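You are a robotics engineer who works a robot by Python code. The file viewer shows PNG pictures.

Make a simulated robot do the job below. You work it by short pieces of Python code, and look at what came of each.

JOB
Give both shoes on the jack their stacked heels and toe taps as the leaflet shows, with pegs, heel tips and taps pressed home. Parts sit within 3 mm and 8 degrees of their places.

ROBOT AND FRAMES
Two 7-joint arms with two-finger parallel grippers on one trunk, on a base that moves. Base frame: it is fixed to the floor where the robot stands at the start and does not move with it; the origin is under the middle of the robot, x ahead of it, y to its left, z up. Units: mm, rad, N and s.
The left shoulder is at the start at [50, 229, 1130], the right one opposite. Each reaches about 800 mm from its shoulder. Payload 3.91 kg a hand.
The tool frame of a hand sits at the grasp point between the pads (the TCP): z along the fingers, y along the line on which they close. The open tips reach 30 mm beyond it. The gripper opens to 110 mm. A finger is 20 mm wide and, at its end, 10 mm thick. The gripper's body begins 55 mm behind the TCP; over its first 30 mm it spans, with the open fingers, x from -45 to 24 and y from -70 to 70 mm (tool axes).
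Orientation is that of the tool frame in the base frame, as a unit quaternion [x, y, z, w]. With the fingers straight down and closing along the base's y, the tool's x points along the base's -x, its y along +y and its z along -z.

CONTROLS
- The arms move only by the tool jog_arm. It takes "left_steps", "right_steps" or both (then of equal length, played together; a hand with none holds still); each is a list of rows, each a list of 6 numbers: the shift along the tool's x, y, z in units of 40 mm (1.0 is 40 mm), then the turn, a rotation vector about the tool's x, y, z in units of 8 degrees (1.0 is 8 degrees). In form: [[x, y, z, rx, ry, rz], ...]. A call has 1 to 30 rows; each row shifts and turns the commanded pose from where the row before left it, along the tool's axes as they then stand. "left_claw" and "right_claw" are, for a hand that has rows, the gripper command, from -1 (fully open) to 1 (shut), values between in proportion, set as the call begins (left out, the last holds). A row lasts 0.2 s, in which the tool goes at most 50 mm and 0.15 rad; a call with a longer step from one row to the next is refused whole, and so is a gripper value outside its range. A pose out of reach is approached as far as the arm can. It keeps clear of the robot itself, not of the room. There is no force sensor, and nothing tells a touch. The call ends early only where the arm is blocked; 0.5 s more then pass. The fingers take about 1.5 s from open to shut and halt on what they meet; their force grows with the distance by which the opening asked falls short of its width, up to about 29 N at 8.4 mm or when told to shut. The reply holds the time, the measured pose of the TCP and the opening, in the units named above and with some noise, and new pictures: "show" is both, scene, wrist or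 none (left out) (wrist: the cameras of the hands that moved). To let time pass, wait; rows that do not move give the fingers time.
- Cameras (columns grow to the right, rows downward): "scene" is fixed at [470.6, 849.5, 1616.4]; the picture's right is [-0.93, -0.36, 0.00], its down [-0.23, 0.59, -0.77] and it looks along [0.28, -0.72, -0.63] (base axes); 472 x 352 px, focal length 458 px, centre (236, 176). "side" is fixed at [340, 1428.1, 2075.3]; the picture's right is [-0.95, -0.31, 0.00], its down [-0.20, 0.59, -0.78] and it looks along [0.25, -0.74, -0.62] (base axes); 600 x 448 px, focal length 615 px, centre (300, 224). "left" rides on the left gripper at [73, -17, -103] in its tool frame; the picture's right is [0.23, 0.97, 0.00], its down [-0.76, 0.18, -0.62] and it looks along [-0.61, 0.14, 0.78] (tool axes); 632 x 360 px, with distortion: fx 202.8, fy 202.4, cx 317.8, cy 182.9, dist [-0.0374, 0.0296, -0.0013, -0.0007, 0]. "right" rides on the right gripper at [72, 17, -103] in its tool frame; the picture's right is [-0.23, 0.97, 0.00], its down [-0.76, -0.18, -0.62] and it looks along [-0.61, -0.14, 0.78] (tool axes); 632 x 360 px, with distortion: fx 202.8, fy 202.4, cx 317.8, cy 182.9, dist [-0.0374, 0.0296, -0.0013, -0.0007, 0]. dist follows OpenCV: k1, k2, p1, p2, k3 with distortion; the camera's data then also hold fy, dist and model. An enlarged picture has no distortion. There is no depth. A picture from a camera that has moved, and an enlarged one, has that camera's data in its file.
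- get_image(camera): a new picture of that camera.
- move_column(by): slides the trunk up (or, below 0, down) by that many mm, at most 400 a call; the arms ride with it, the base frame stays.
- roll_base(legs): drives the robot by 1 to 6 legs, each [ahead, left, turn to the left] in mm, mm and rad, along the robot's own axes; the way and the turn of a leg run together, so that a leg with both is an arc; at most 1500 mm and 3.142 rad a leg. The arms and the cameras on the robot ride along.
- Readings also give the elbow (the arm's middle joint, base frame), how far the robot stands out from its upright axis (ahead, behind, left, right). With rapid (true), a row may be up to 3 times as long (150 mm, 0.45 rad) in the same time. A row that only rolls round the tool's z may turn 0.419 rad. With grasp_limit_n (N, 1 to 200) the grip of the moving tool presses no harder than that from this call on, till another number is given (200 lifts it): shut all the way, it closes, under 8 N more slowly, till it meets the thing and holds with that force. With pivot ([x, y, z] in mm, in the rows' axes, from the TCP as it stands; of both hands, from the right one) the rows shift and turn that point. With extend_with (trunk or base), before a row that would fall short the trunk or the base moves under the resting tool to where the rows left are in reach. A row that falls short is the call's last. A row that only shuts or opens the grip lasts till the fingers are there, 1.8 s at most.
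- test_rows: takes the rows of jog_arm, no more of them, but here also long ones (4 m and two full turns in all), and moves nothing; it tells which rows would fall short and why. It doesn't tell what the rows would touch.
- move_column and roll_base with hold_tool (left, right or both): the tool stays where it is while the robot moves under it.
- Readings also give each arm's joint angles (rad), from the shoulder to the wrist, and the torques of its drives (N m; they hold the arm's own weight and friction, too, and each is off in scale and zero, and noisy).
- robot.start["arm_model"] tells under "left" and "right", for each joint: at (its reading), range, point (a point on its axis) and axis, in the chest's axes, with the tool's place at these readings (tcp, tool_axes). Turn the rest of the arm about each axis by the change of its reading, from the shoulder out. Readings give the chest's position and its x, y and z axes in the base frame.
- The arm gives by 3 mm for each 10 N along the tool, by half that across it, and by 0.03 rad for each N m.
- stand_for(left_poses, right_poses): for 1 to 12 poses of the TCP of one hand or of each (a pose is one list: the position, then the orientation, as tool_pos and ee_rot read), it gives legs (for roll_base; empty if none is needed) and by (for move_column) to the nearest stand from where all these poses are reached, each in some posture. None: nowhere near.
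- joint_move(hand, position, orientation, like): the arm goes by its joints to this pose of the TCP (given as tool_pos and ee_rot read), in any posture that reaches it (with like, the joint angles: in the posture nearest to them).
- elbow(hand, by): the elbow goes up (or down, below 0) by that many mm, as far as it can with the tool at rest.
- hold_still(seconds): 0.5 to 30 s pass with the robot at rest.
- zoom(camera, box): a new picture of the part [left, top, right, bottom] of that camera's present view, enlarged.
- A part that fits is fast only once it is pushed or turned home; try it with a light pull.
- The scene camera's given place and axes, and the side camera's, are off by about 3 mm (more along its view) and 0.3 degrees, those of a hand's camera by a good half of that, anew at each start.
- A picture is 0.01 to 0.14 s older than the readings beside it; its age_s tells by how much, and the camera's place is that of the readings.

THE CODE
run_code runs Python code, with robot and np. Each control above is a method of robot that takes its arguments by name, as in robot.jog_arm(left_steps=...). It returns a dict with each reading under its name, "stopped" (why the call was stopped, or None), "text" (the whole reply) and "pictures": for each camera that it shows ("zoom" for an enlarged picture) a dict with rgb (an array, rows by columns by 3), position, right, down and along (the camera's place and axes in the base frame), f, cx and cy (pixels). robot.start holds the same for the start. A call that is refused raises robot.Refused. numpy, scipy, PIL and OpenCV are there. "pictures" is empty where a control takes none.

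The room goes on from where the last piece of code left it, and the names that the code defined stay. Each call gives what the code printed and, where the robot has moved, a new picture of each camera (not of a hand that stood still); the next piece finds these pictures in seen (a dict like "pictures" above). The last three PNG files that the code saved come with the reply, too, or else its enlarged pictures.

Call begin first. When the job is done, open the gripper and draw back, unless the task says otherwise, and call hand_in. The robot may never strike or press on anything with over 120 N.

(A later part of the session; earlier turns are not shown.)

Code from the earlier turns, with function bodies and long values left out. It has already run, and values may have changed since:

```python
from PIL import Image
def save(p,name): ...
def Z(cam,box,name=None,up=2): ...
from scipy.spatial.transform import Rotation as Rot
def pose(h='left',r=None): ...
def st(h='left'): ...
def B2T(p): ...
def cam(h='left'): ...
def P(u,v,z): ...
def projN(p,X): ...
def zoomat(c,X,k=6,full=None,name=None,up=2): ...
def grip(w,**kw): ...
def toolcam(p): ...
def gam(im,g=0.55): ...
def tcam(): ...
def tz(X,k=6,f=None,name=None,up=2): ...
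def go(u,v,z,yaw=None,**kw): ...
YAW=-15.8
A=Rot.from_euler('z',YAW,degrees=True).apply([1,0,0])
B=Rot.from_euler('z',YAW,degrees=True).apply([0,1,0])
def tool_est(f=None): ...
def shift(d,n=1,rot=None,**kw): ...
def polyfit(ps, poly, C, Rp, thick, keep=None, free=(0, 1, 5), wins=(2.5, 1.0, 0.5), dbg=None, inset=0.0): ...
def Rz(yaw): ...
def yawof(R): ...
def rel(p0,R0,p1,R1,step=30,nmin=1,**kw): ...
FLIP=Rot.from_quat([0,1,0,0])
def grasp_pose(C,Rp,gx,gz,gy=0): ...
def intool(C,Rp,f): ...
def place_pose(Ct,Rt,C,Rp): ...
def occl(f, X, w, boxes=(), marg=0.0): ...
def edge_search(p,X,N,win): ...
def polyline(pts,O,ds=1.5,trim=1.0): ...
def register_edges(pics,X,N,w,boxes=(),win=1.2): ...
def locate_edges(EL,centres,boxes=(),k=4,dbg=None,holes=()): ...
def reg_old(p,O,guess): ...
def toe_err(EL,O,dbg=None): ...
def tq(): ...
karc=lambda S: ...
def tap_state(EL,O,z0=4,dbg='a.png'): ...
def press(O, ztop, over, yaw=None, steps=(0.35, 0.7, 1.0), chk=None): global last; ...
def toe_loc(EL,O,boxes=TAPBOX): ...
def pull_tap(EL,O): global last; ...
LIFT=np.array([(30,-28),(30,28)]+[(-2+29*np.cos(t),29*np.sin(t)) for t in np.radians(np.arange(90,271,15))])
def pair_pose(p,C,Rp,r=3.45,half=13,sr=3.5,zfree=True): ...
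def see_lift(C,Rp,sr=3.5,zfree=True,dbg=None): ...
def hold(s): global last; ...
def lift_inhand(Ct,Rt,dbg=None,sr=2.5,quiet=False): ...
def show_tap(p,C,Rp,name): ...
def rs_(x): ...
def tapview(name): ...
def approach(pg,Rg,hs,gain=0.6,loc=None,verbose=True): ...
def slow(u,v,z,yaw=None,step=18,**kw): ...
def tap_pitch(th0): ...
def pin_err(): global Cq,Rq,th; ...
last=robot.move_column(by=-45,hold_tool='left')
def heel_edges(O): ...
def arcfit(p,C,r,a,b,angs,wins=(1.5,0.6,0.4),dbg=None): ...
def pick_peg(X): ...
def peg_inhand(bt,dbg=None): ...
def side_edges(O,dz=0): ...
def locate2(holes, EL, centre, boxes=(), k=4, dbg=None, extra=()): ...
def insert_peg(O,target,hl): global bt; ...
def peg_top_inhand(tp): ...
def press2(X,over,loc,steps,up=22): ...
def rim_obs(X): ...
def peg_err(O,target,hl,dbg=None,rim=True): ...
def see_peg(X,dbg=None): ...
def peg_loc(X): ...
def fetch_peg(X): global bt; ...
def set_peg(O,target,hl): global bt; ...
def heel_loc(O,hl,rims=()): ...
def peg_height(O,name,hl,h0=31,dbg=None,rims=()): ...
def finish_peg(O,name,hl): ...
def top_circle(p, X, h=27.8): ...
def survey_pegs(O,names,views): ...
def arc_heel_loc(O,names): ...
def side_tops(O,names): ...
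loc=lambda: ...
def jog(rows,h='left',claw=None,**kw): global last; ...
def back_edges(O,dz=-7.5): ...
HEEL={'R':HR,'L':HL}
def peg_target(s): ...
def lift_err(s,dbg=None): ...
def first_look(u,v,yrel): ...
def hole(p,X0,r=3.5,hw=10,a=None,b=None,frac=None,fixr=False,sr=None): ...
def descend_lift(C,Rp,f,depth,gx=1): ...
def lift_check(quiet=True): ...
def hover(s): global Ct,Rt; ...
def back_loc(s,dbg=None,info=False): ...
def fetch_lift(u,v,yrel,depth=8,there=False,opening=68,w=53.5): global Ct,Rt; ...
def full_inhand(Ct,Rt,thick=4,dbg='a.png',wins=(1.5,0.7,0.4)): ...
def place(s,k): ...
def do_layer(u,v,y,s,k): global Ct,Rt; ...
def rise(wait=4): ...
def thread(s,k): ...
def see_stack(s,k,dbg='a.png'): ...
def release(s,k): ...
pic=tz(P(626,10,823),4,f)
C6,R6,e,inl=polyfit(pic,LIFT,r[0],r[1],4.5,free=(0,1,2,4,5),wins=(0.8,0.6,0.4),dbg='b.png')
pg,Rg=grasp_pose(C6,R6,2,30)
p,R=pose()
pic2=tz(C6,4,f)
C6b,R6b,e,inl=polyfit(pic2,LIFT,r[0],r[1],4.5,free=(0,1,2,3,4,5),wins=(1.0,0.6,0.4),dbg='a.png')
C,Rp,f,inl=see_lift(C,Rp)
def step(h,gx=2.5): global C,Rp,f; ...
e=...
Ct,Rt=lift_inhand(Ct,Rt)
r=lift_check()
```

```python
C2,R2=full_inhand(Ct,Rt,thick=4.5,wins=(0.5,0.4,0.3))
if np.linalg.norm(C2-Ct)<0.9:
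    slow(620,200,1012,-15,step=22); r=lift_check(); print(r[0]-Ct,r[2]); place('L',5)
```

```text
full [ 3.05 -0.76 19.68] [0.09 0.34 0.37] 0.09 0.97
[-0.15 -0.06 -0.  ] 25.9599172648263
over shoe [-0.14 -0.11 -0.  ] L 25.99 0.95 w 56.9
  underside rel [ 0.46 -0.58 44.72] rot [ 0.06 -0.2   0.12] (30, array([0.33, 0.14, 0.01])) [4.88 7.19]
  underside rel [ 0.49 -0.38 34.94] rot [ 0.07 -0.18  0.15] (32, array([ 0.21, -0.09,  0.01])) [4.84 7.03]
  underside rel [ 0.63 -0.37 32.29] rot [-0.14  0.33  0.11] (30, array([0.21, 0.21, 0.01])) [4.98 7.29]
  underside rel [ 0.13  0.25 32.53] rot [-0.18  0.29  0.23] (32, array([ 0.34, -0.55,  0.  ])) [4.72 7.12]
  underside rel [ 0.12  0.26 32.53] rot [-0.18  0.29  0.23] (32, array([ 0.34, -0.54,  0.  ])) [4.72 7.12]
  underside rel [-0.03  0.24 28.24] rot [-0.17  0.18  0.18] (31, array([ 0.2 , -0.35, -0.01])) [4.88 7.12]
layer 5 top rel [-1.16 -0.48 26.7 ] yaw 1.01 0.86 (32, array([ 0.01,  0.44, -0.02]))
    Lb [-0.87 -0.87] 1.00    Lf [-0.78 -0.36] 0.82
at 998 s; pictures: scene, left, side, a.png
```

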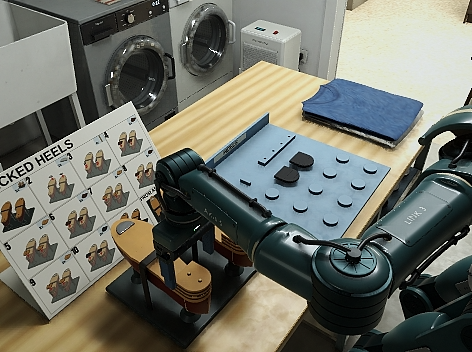

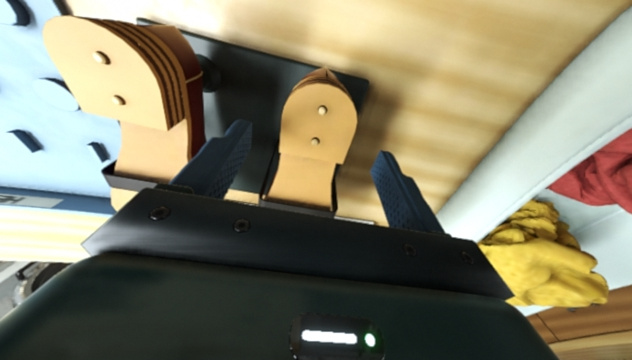

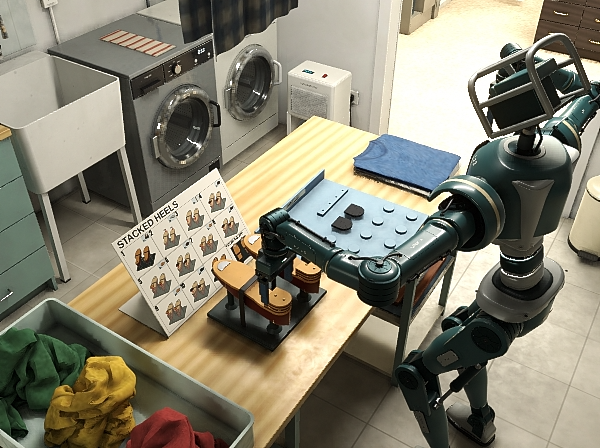

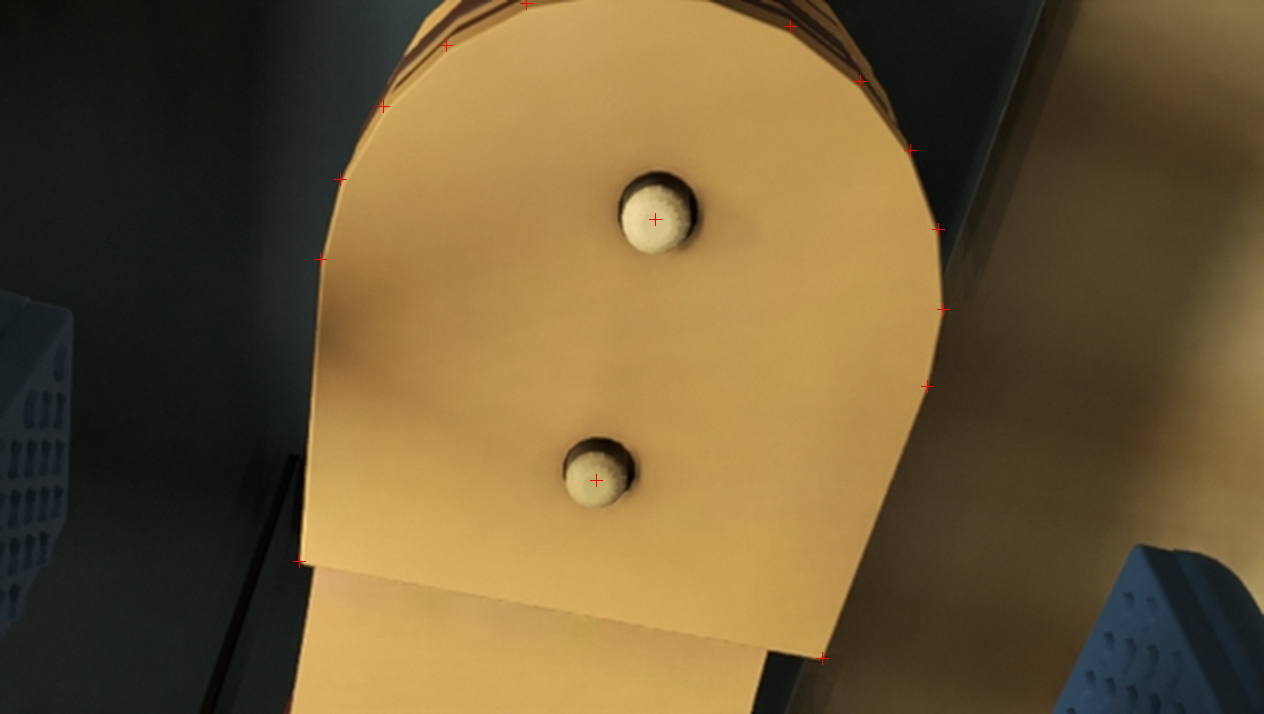

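```python
p=B2T(pose()[0]); go(p[0],p[1],1015); go(709,69,1010,-14,claw=1-2*70/110); go(709,69,890,-14)
Z('scene',[20,190,190,317],'c.png',2)
f=tcam(); picT=tz(P(709,69,831),4,f); save(gam(np.array(Image.fromarray(picT['rgb']).resize((1264,714),Image.LANCZOS)),0.6),'a.png')
zoomat('scene',HEEL['L']+[0,0,12],8,None,'b.png');
```

```text
at 1005 s; pictures: scene, left, side, c.png, a.png, b.png
```

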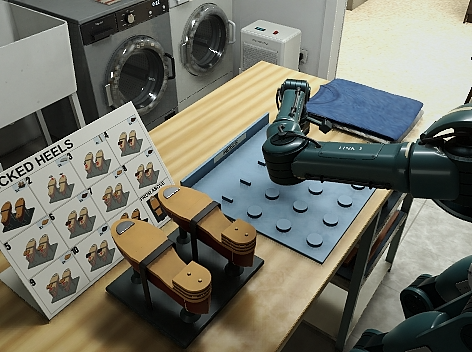

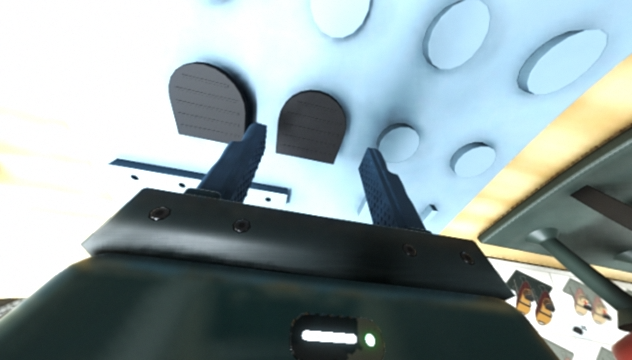

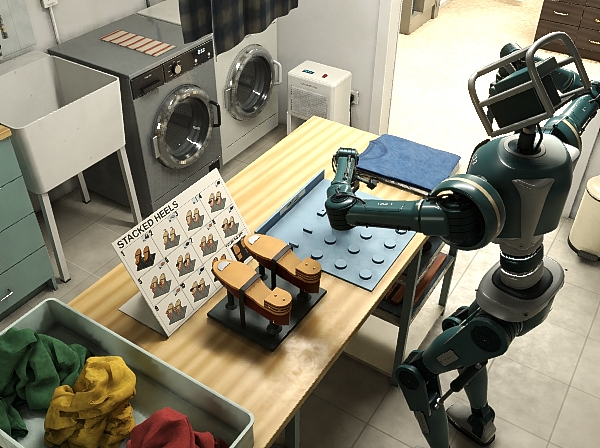

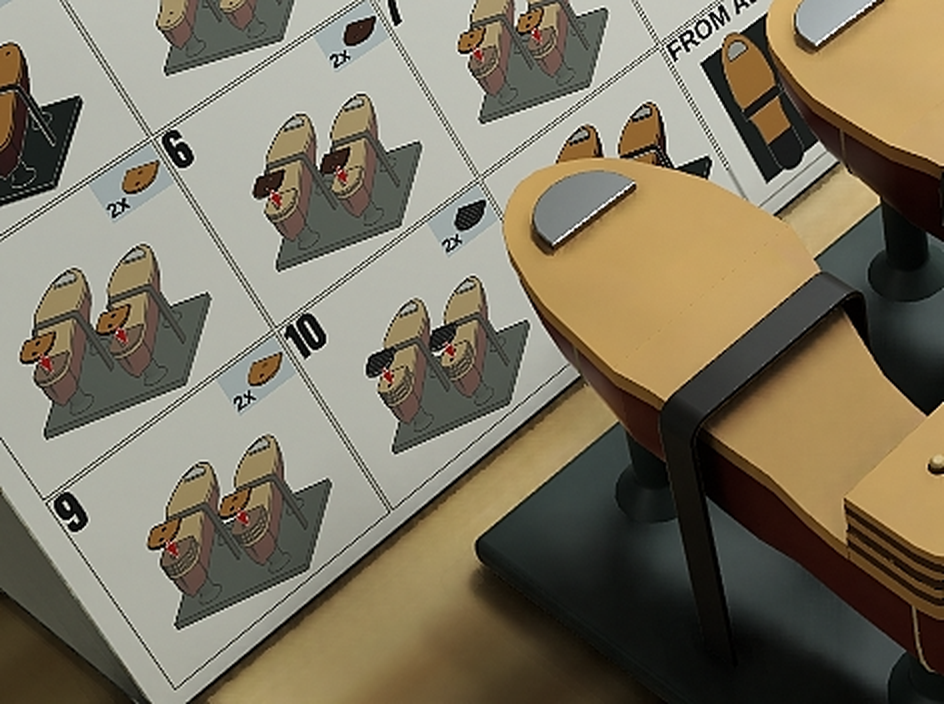

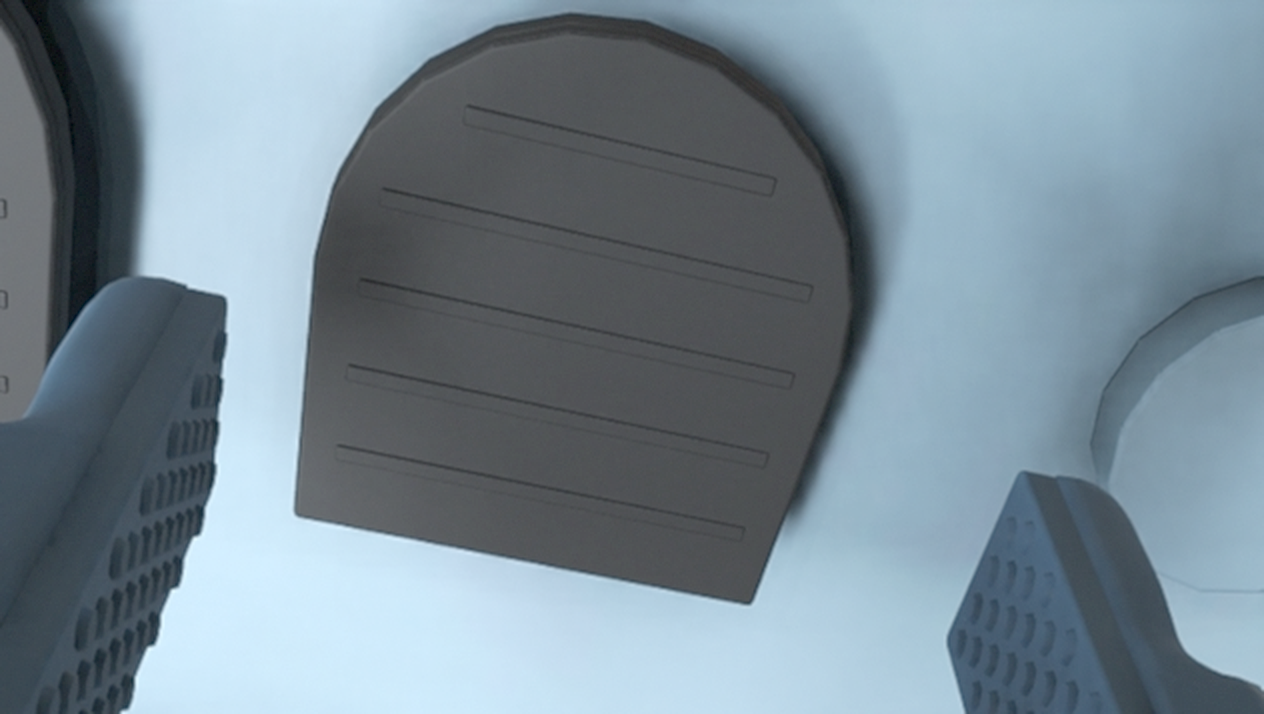

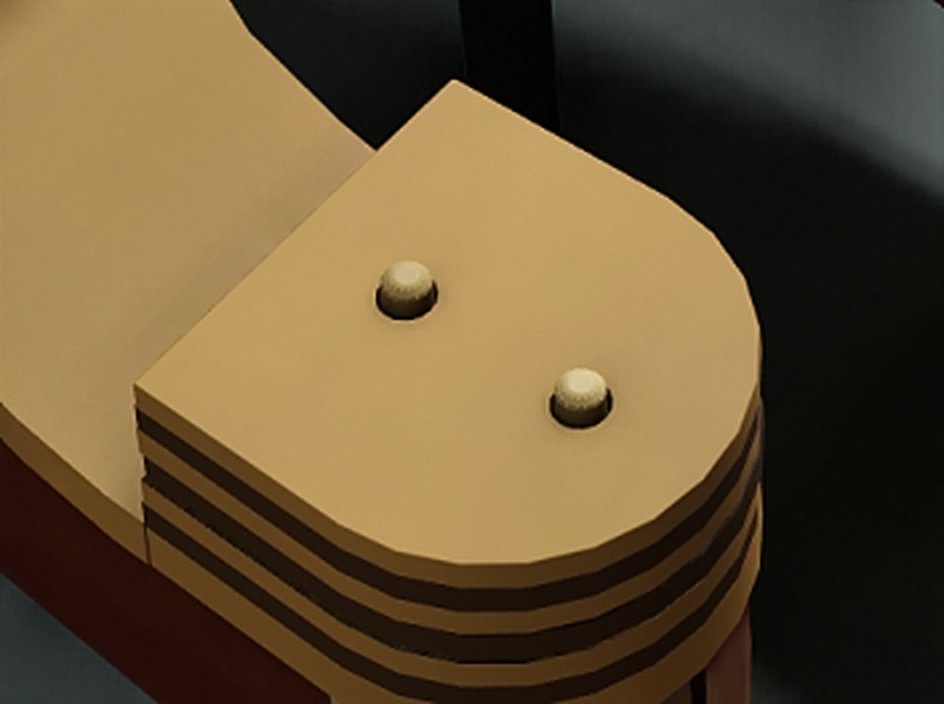

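```python
for th in (5.5,6.5,7.5,8.5):
    C,Rp,e,inl=polyfit(picT,LIFT,P(707,64,829),Rz(-14),th,free=(0,1,2,5),wins=(5,3,1.5,0.7,0.4),dbg='a.png' if th==6.5 else None); print(th,B2T(C),yawof(Rp)+15,'%.3f %.2f'%(e,inl))
p,R=pose(); go(680,180,960,-14)
ps=zoomat('scene',P(708,25,826),8,None); save(gam(np.array(Image.fromarray(ps['rgb']).resize((1416,1056),Image.LANCZOS)),0.5),'b.png')
X=P(738,98,822.3); print([projN(ps,X+[0,0,z])*3 for z in (0,10)])
```

```text
5.5 [708.36  63.15 828.23] 1.2386806530437031 0.021 0.92
6.5 [708.73  63.12 827.66] 1.3024852427783298 0.023 0.94
7.5 [708.92  63.13 827.37] 1.2513555911433905 0.039 0.92
8.5 [708.97  63.14 827.3 ] 1.255328838747019 0.056 0.83
[array([150.24, 773.51]), array([154.47, 705.36])]
at 1006 s; pictures: scene, left, side, a.png, b.png
```

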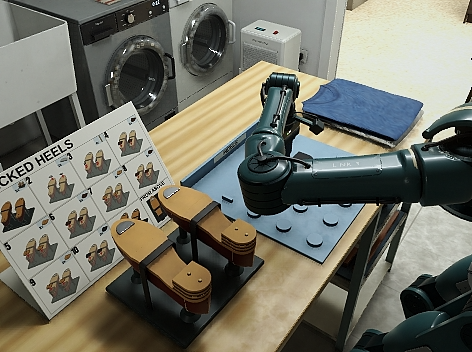

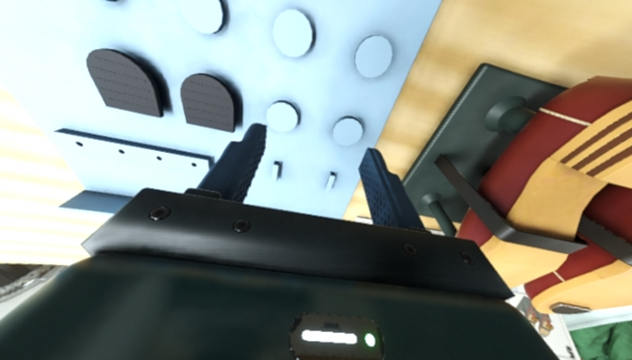

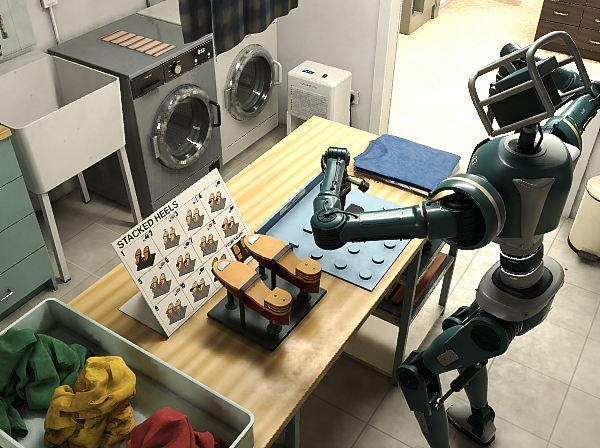

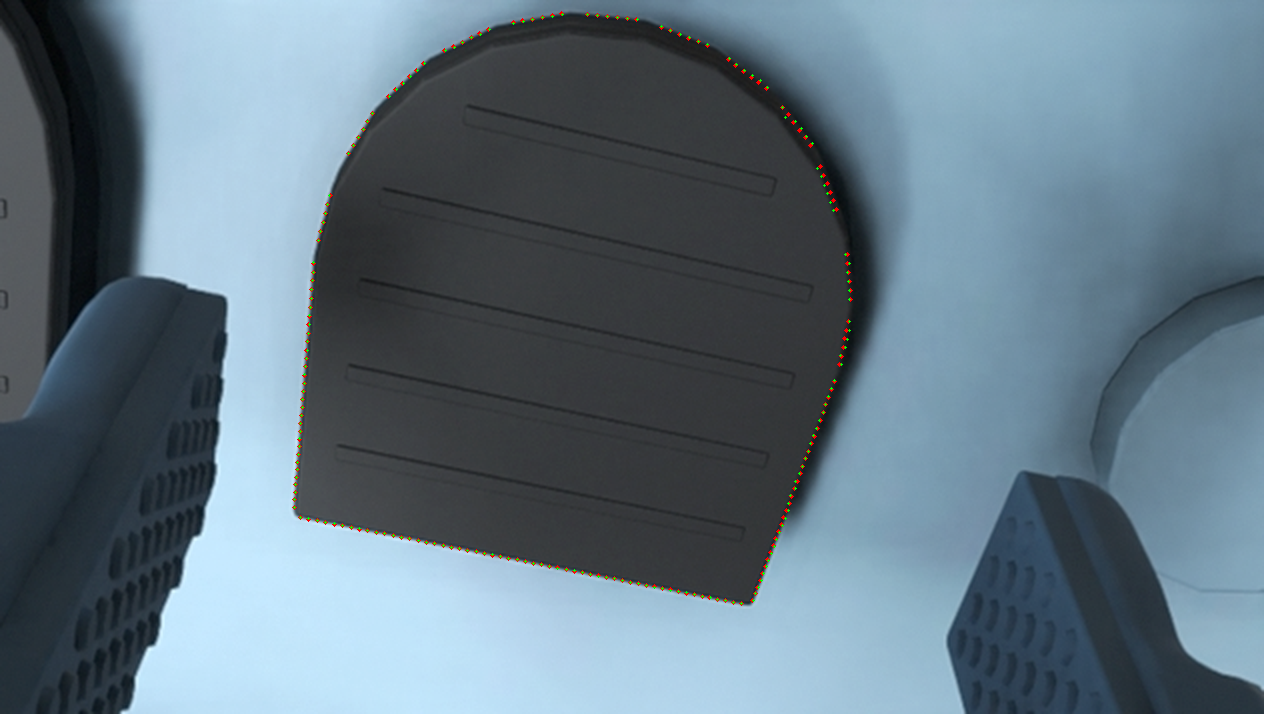

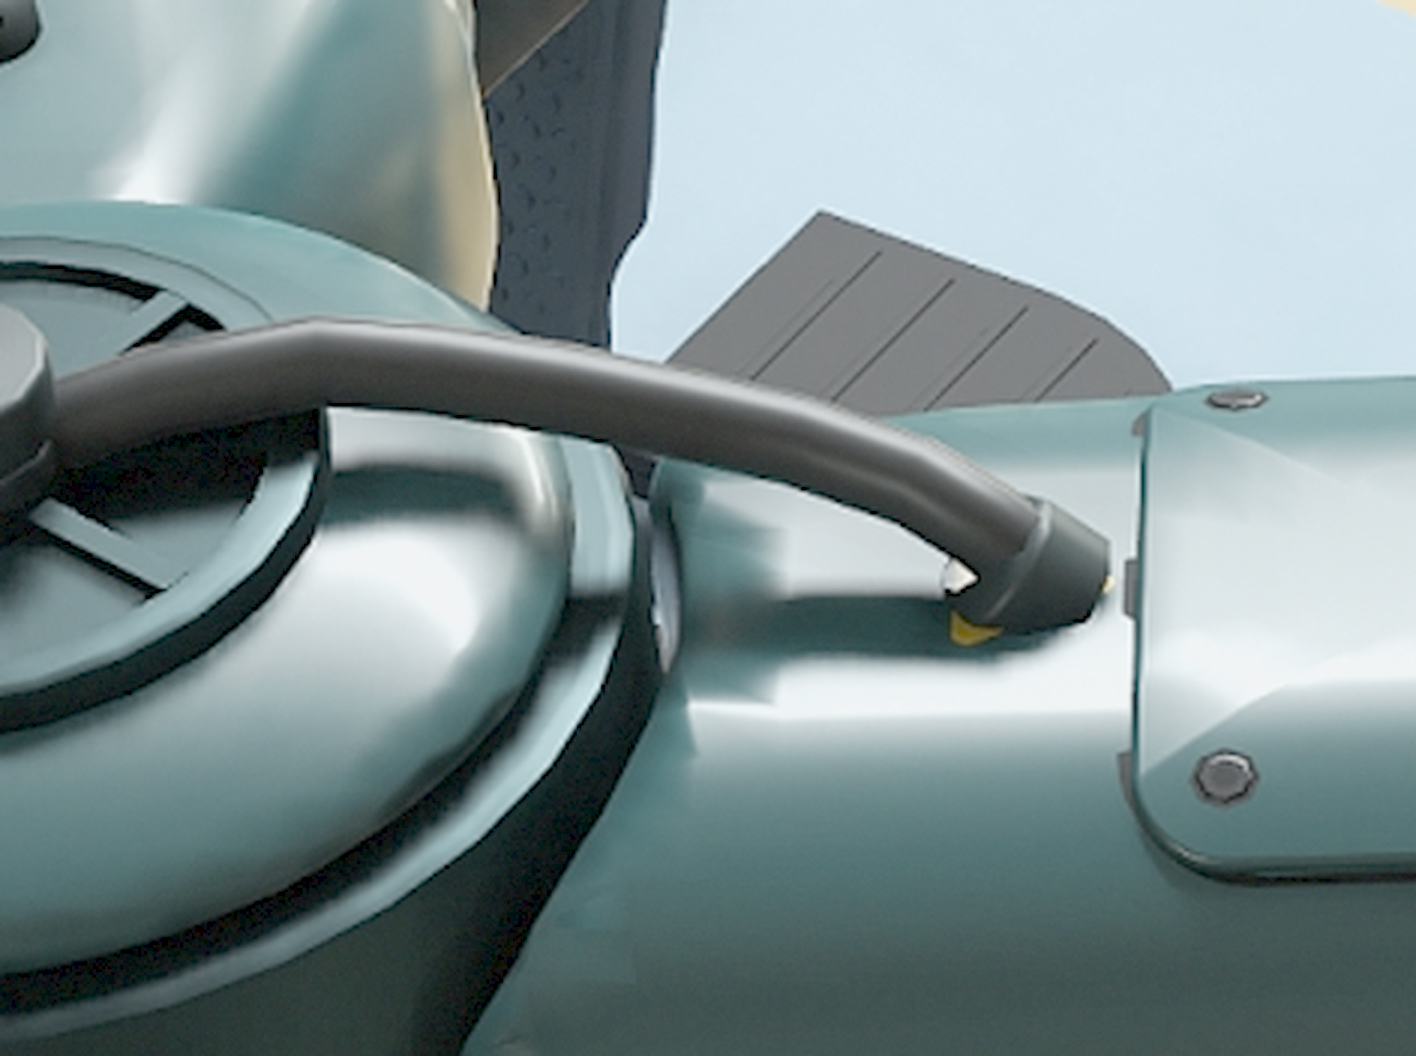

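```python
TH_T=6.0
f=tcam(); po=tz(P(708.5,63,826),6,f); C,Rp,e,inl=polyfit(po,LIFT,P(708.5,63.1,828),Rz(-13.7),TH_T,free=(0,1,2,5),wins=(1.5,0.7,0.4),dbg='b.png'); print(B2T(C),inl)
def see_tip(C,Rp,dbg=None,wins=(2.0,0.8,0.4),near=False):
    f=tcam(); p=tz(C,4.0,f)
    keep=(lambda S:~((np.abs(S[:,3])>0.8)&(S[:,0]>-12)&(S[:,0]<24))) if near else None
    C,Rp,e,inl=polyfit(p,LIFT,C,Rp,TH_T,keep=keep,free=(0,1,2,5),wins=wins,dbg=dbg); return C,Rp,f,inl
def descend_tip(u,v,yrel,depth=6.5,gx=2.5):
    C,Rp,f,inl=see_tip(P(u,v,828),Rz(yrel-15),wins=(4,2,0.8,0.4)); print('tip at',B2T(C),'yaw %.1f'%(yawof(Rp)+15),inl); assert inl>0.75
    def step(h):
        nonlocal C,Rp,f
        pg,Rg=grasp_pose(C,Rp,gx,h); d=pg-f['tool'][0]; g=1.0 if np.hypot(d[0],d[1])>2.5 else 0.6
        rel(*f['tool'],f['tool'][0]+d*[g,g,1 if abs(d[2])>2 else 0.7],Rg,step=8); C,Rp,f,inl=see_tip(C,Rp,near=True,dbg='a.png')
        e=Rp.inv().apply(grasp_pose(C,Rp,gx,h)[0]-f['tool'][0]); print(h,e,B2T(C),'%.2f'%inl); assert inl>0.6; return e
    step(10); e=step(3)
    for i in range(4):
        if abs(e[1])<0.7: break
        e=step(3)
    for i in range(4):
        e=step(-depth)
        if abs(e[2])<0.6 and abs(e[1])<1.0 and abs(e[0])<1.5: break
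    return intool(C,Rp,f)
go(710,63,885,-13.7,claw=1-2*68/110); Ct,Rt=descend_tip(708.5,63.1,1.3); print(Ct)
```

```text
[709.2   62.75 828.14] 0.9883040935672515
tip at [709.52  65.41 827.77] yaw 1.3 0.9682539682539683
10 [-1.2  -0.75 -0.21] [709.35  63.49 828.28] 0.92
3 [-0.55 -0.81 -0.17] [708.33  63.7  828.14] 0.91
3 [-1.02 -0.95  0.85] [709.84  63.03 828.38] 0.93
3 [-0.36 -0.26 -0.07] [709.01  63.02 828.44] 0.91
-6.5 [-0.01 -0.21 -0.76] [708.53  63.99 827.96] 0.92
-6.5 [-0.07 -0.2  -0.62] [708.47  64.03 828.01] 0.92
-6.5 [0.35 0.26 0.  ] [707.98  63.1  828.17] 0.91
[ 2.55 -0.37 21.01]
at 1012 s; pictures: scene, left, side, b.png, a.png
```

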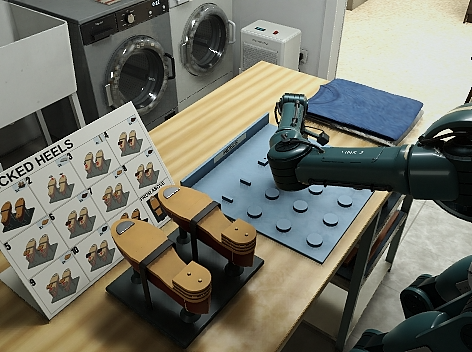

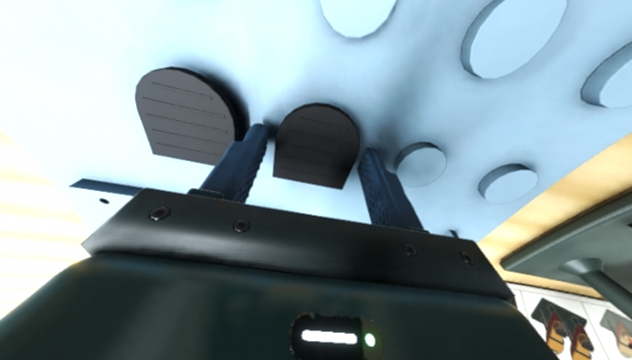

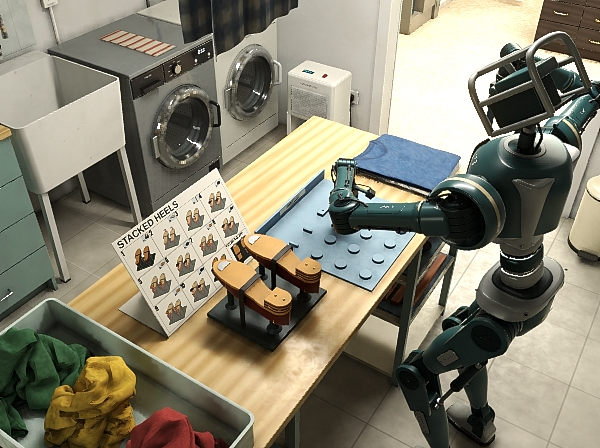

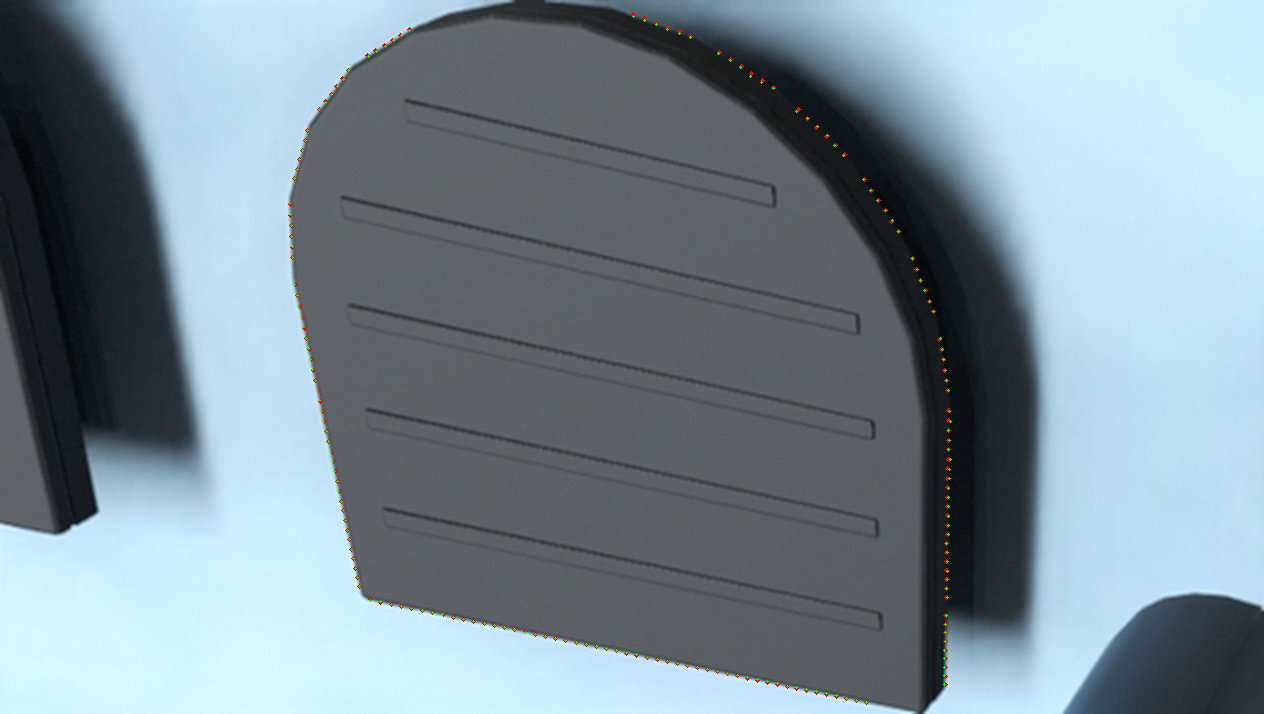

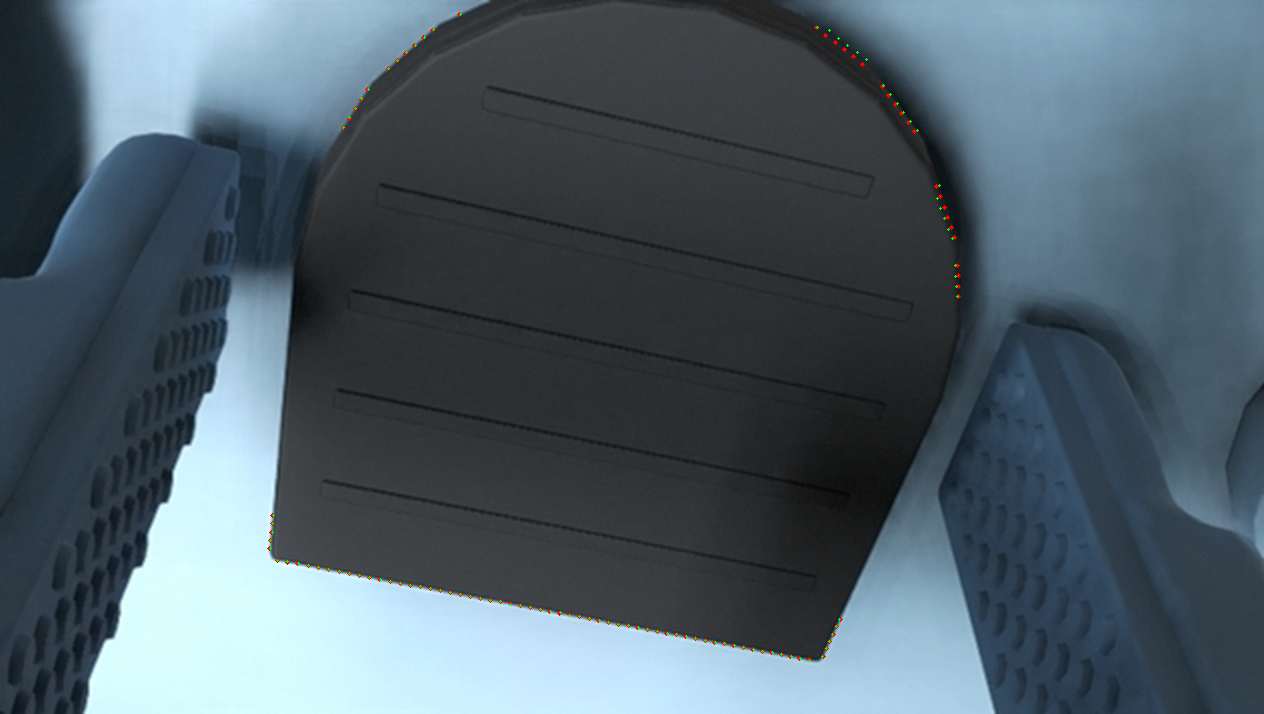

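```python
KEEP=lambda S:~((np.abs(S[:,3])>0.8)&(S[:,0]>-12)&(S[:,0]<24))
def tip_inhand(Ct,Rt,free=(0,1,2,5),dbg='a.png',wins=(0.9,0.5,0.35),quiet=False):
    f=toolcam(cam()); p=toolcam(zoomat('left',Ct+[6,0,0],3.9,f))
    C,R,e,inl=polyfit(p,LIFT,Ct,Rt,TH_T,keep=KEEP,free=free,wins=wins,dbg=dbg)
    if not quiet: print('tip in hand',C,np.degrees((R*FLIP).as_rotvec()),'%.2f %.2f'%(e,inl),'w',last['left_grip_width'])
    return C,R,inl
grip(53,grasp_limit_n=200); hold(0.5); Ct[1]=-0.75
shift([0,0,4],n=2); shift([0,0,40],n=4)
C1,R1,inl=tip_inhand(Ct,Rt); tip_inhand(C1,R1,free=(0,1,2,3,4,5),dbg=None);
```

```text
tip in hand [ 2.14 -0.68 20.4 ] [ 0.13 -0.26  0.1 ] 0.03 1.00 w 57.2
tip in hand [ 2.14 -0.66 20.38] [ 0.6  -0.19  0.34] 0.02 0.99 w 57.2
at 1015 s; pictures: scene, left, side, a.png
```

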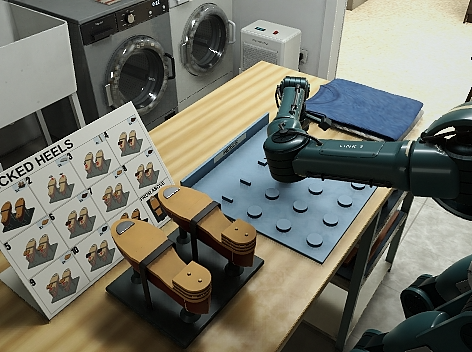

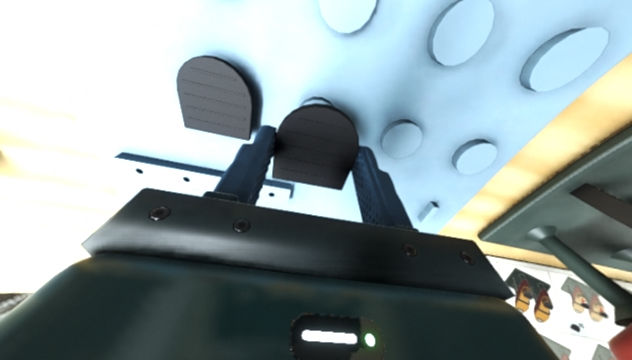

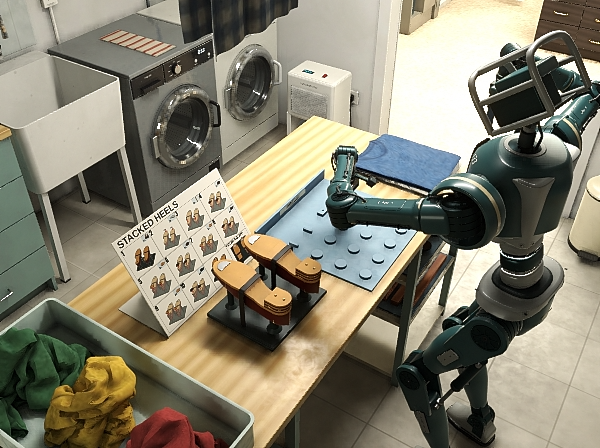

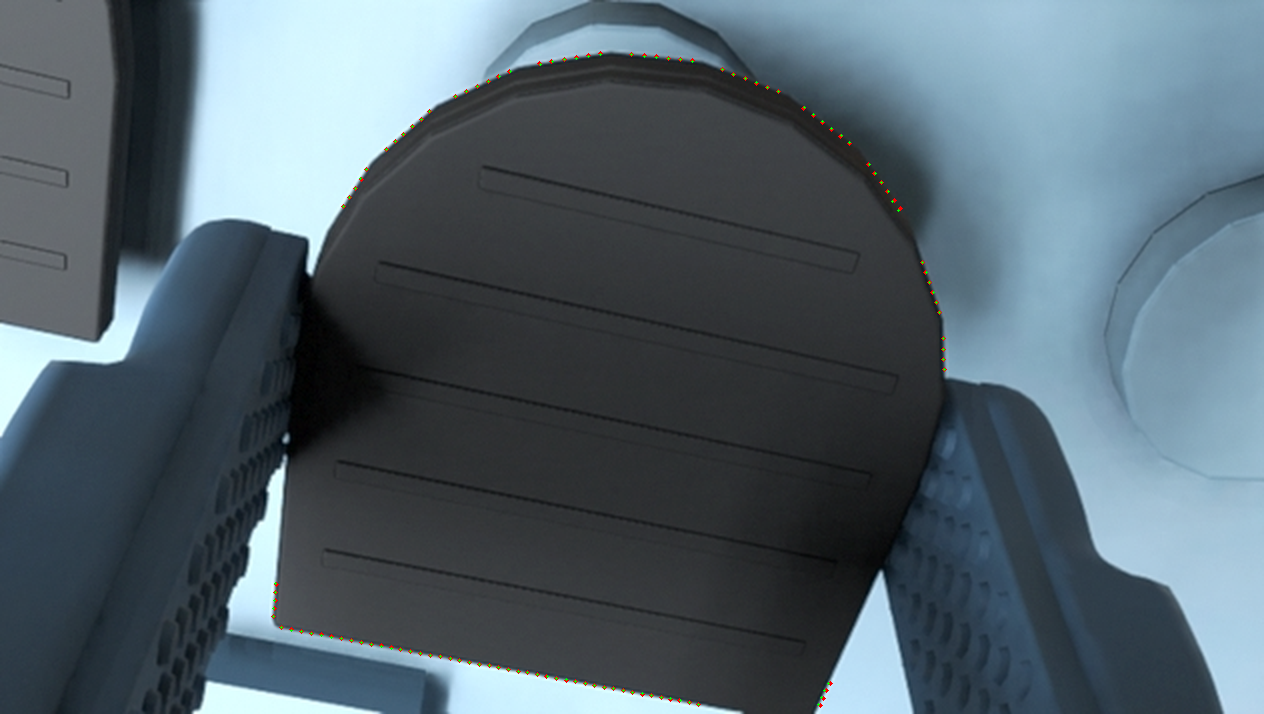

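```python
Ct,Rt=C1,R1
def tip_err(s,dbg=None):
    p,R,info=back_loc(s,dbg,True); M,Rm=peg_target(s); d=p+R.apply(Ct+Rt.apply([0,0,-TH_T]))-M
    rv=(Rm*(R*Rt).inv()).as_rotvec()
    print('  underside rel',np.array([d@A,d@B,d[2]]),'rot',np.degrees(-rv),info,tq()[[0,2]]); return d,rv
def tip_check():
    C,R,inl=tip_inhand(Ct,Rt,free=(0,1,5),wins=(0.6,0.4,0.3),quiet=True); print('  check',C-Ct,'%.2f'%inl,'w',last['left_grip_width'])
    assert last['left_grip_width']>55 and inl>0.7 and np.linalg.norm(C-Ct)<0.5
def hover_tip(s):
    M,Rm=peg_target(s); pg,Rg=place_pose(Ct,Rt,M+[0,0,TH_T],Rm)
    slow(670,200,1012,YAW,step=24); tip_check()
    rel(*pose(),np.r_[pg[:2],1012],Rg,step=24); tip_check()
    rel(*tool_est(),pg+[0,0,44],Rg,step=10); d,rv=tip_err(s)
    shift([-0.7*d[0],-0.7*d[1],35-d[2]],n=2,rot=0.6*rv); d,rv=tip_err(s)
    shift([-0.6*d[0],-0.6*d[1],32.0-d[2]],n=2,rot=0.5*rv); d,rv=tip_err(s)
    for i in range(6):
        if np.hypot(d[0],d[1])<0.5: break
        shift([-0.5*d[0],-0.5*d[1],0]); d,rv=tip_err(s)
    tip_check(); return d
d=hover_tip('R'); ps=zoomat('scene',HEEL['R']+[0,0,25],8,None,'b.png')
```

```text
check [-0.02 -0.04 -0.  ] 0.99 w 57.2
  check [-0.06 -0.07 -0.  ] 0.94 w 57.2
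  underside rel [-0.68 -0.68 44.02] rot [-0.42  0.28 -0.26] (30, array([-0.28,  0.55,  0.02])) [6.47 6.92]
  underside rel [-0.42 -0.2  35.69] rot [ 0.24 -0.04 -0.25] (33, array([0.14, 0.04, 0.01])) [6.46 6.87]
  underside rel [ 0.01  0.   31.88] rot [ 0.29 -0.12  0.28] (34, array([-0.18, -0.39, -0.  ])) [6.41 6.91]
  check [-0.02 -0.02 -0.  ] 0.89 w 57.2
at 1022 s; pictures: scene, left, side, a.png, b.png
```

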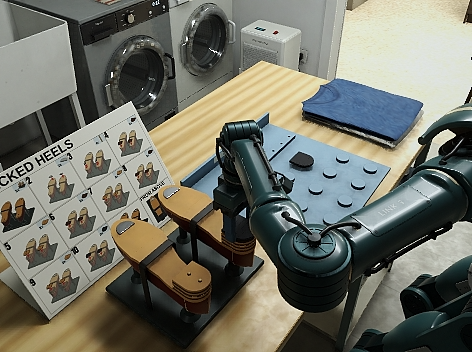

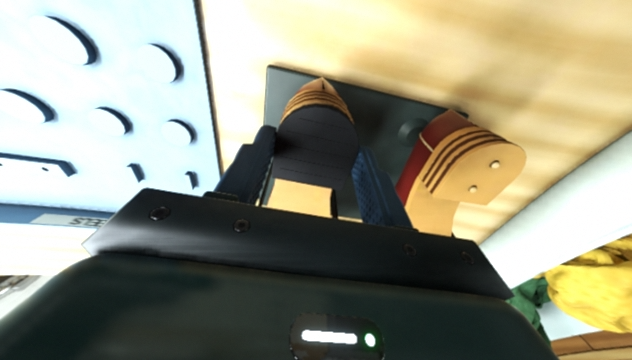

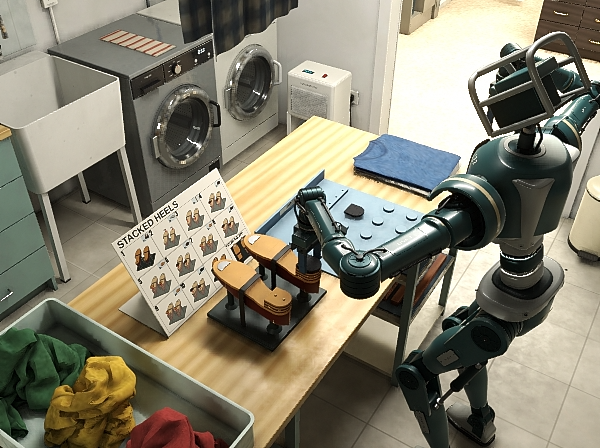

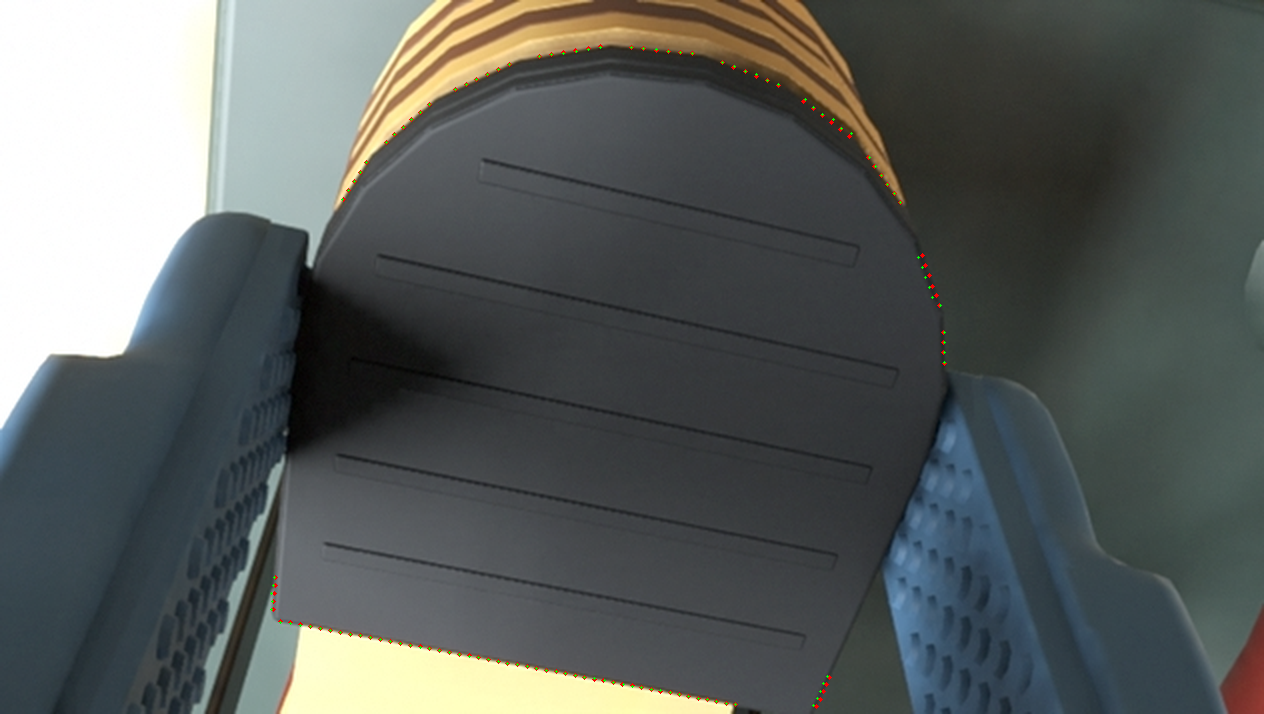

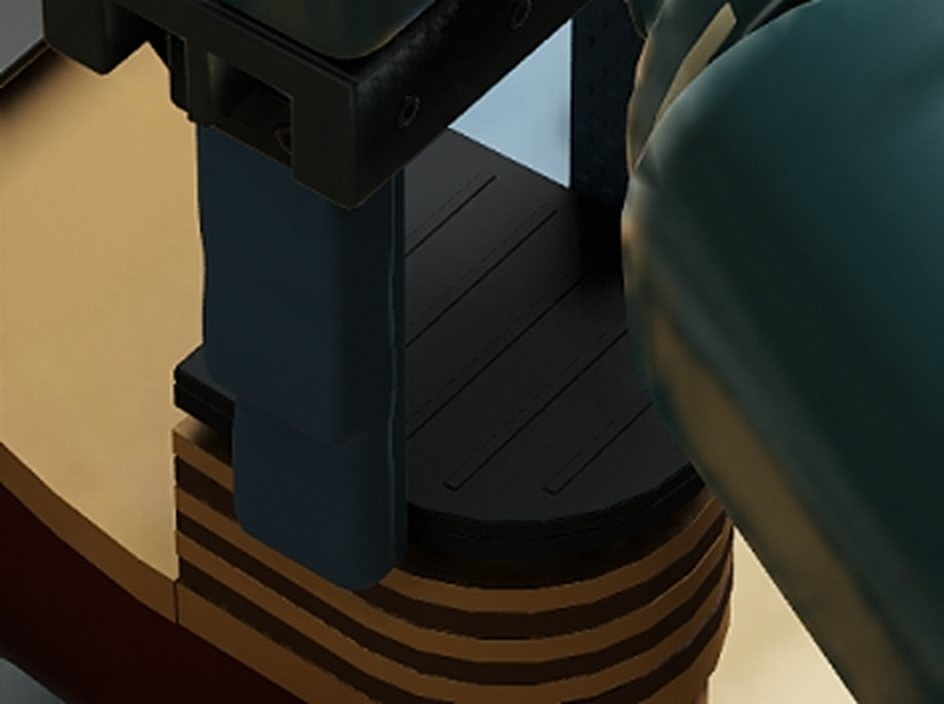

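```python
def lower_tip(s,zs=(29.6,28.2)):
    d,rv=tip_err(s); zc=d[2]; t0=tq()
    for i,zt in enumerate(zs):
        lat=[0,0] if i<1 else [-0.4*d[0],-0.4*d[1]]
        if i>=1 and d[2]<zc: zc=zc+0.6*(d[2]-zc)
        shift([lat[0],lat[1],min(0,zt-zc)],n=2); zc=zt; d,rv=tip_err(s); dq=tq()-t0
        if dq[2]<-1.0: print('resistance',dq); break
    C,R,inl=tip_inhand(Ct,Rt,free=(0,1,5),wins=(0.9,0.5,0.3)); print(C-Ct)
lower_tip('R'); ps=zoomat('scene',HEEL['R']+[0,0,25],8,None,'b.png')
```

```text
underside rel [ 0.    0.02 31.87] rot [ 0.29 -0.12  0.28] (34, array([-0.18, -0.37, -0.01])) [6.41 6.91]
  underside rel [-0.37 -0.1  29.41] rot [ 0.3  -0.02  0.23] (35, array([0.54, 0.36, 0.  ])) [6.07 6.68]
  underside rel [-0.33 -0.04 27.93] rot [ 0.22 -0.07  0.28] (34, array([-1.  , -0.16, -0.02])) [5.9 6.5]
tip in hand [ 2.11 -0.7  20.4 ] [ 0.13 -0.26  0.14] 0.01 0.89 w 57.2
[-0.03 -0.03 -0.  ]
at 1024 s; pictures: scene, left, side, a.png, b.png
```

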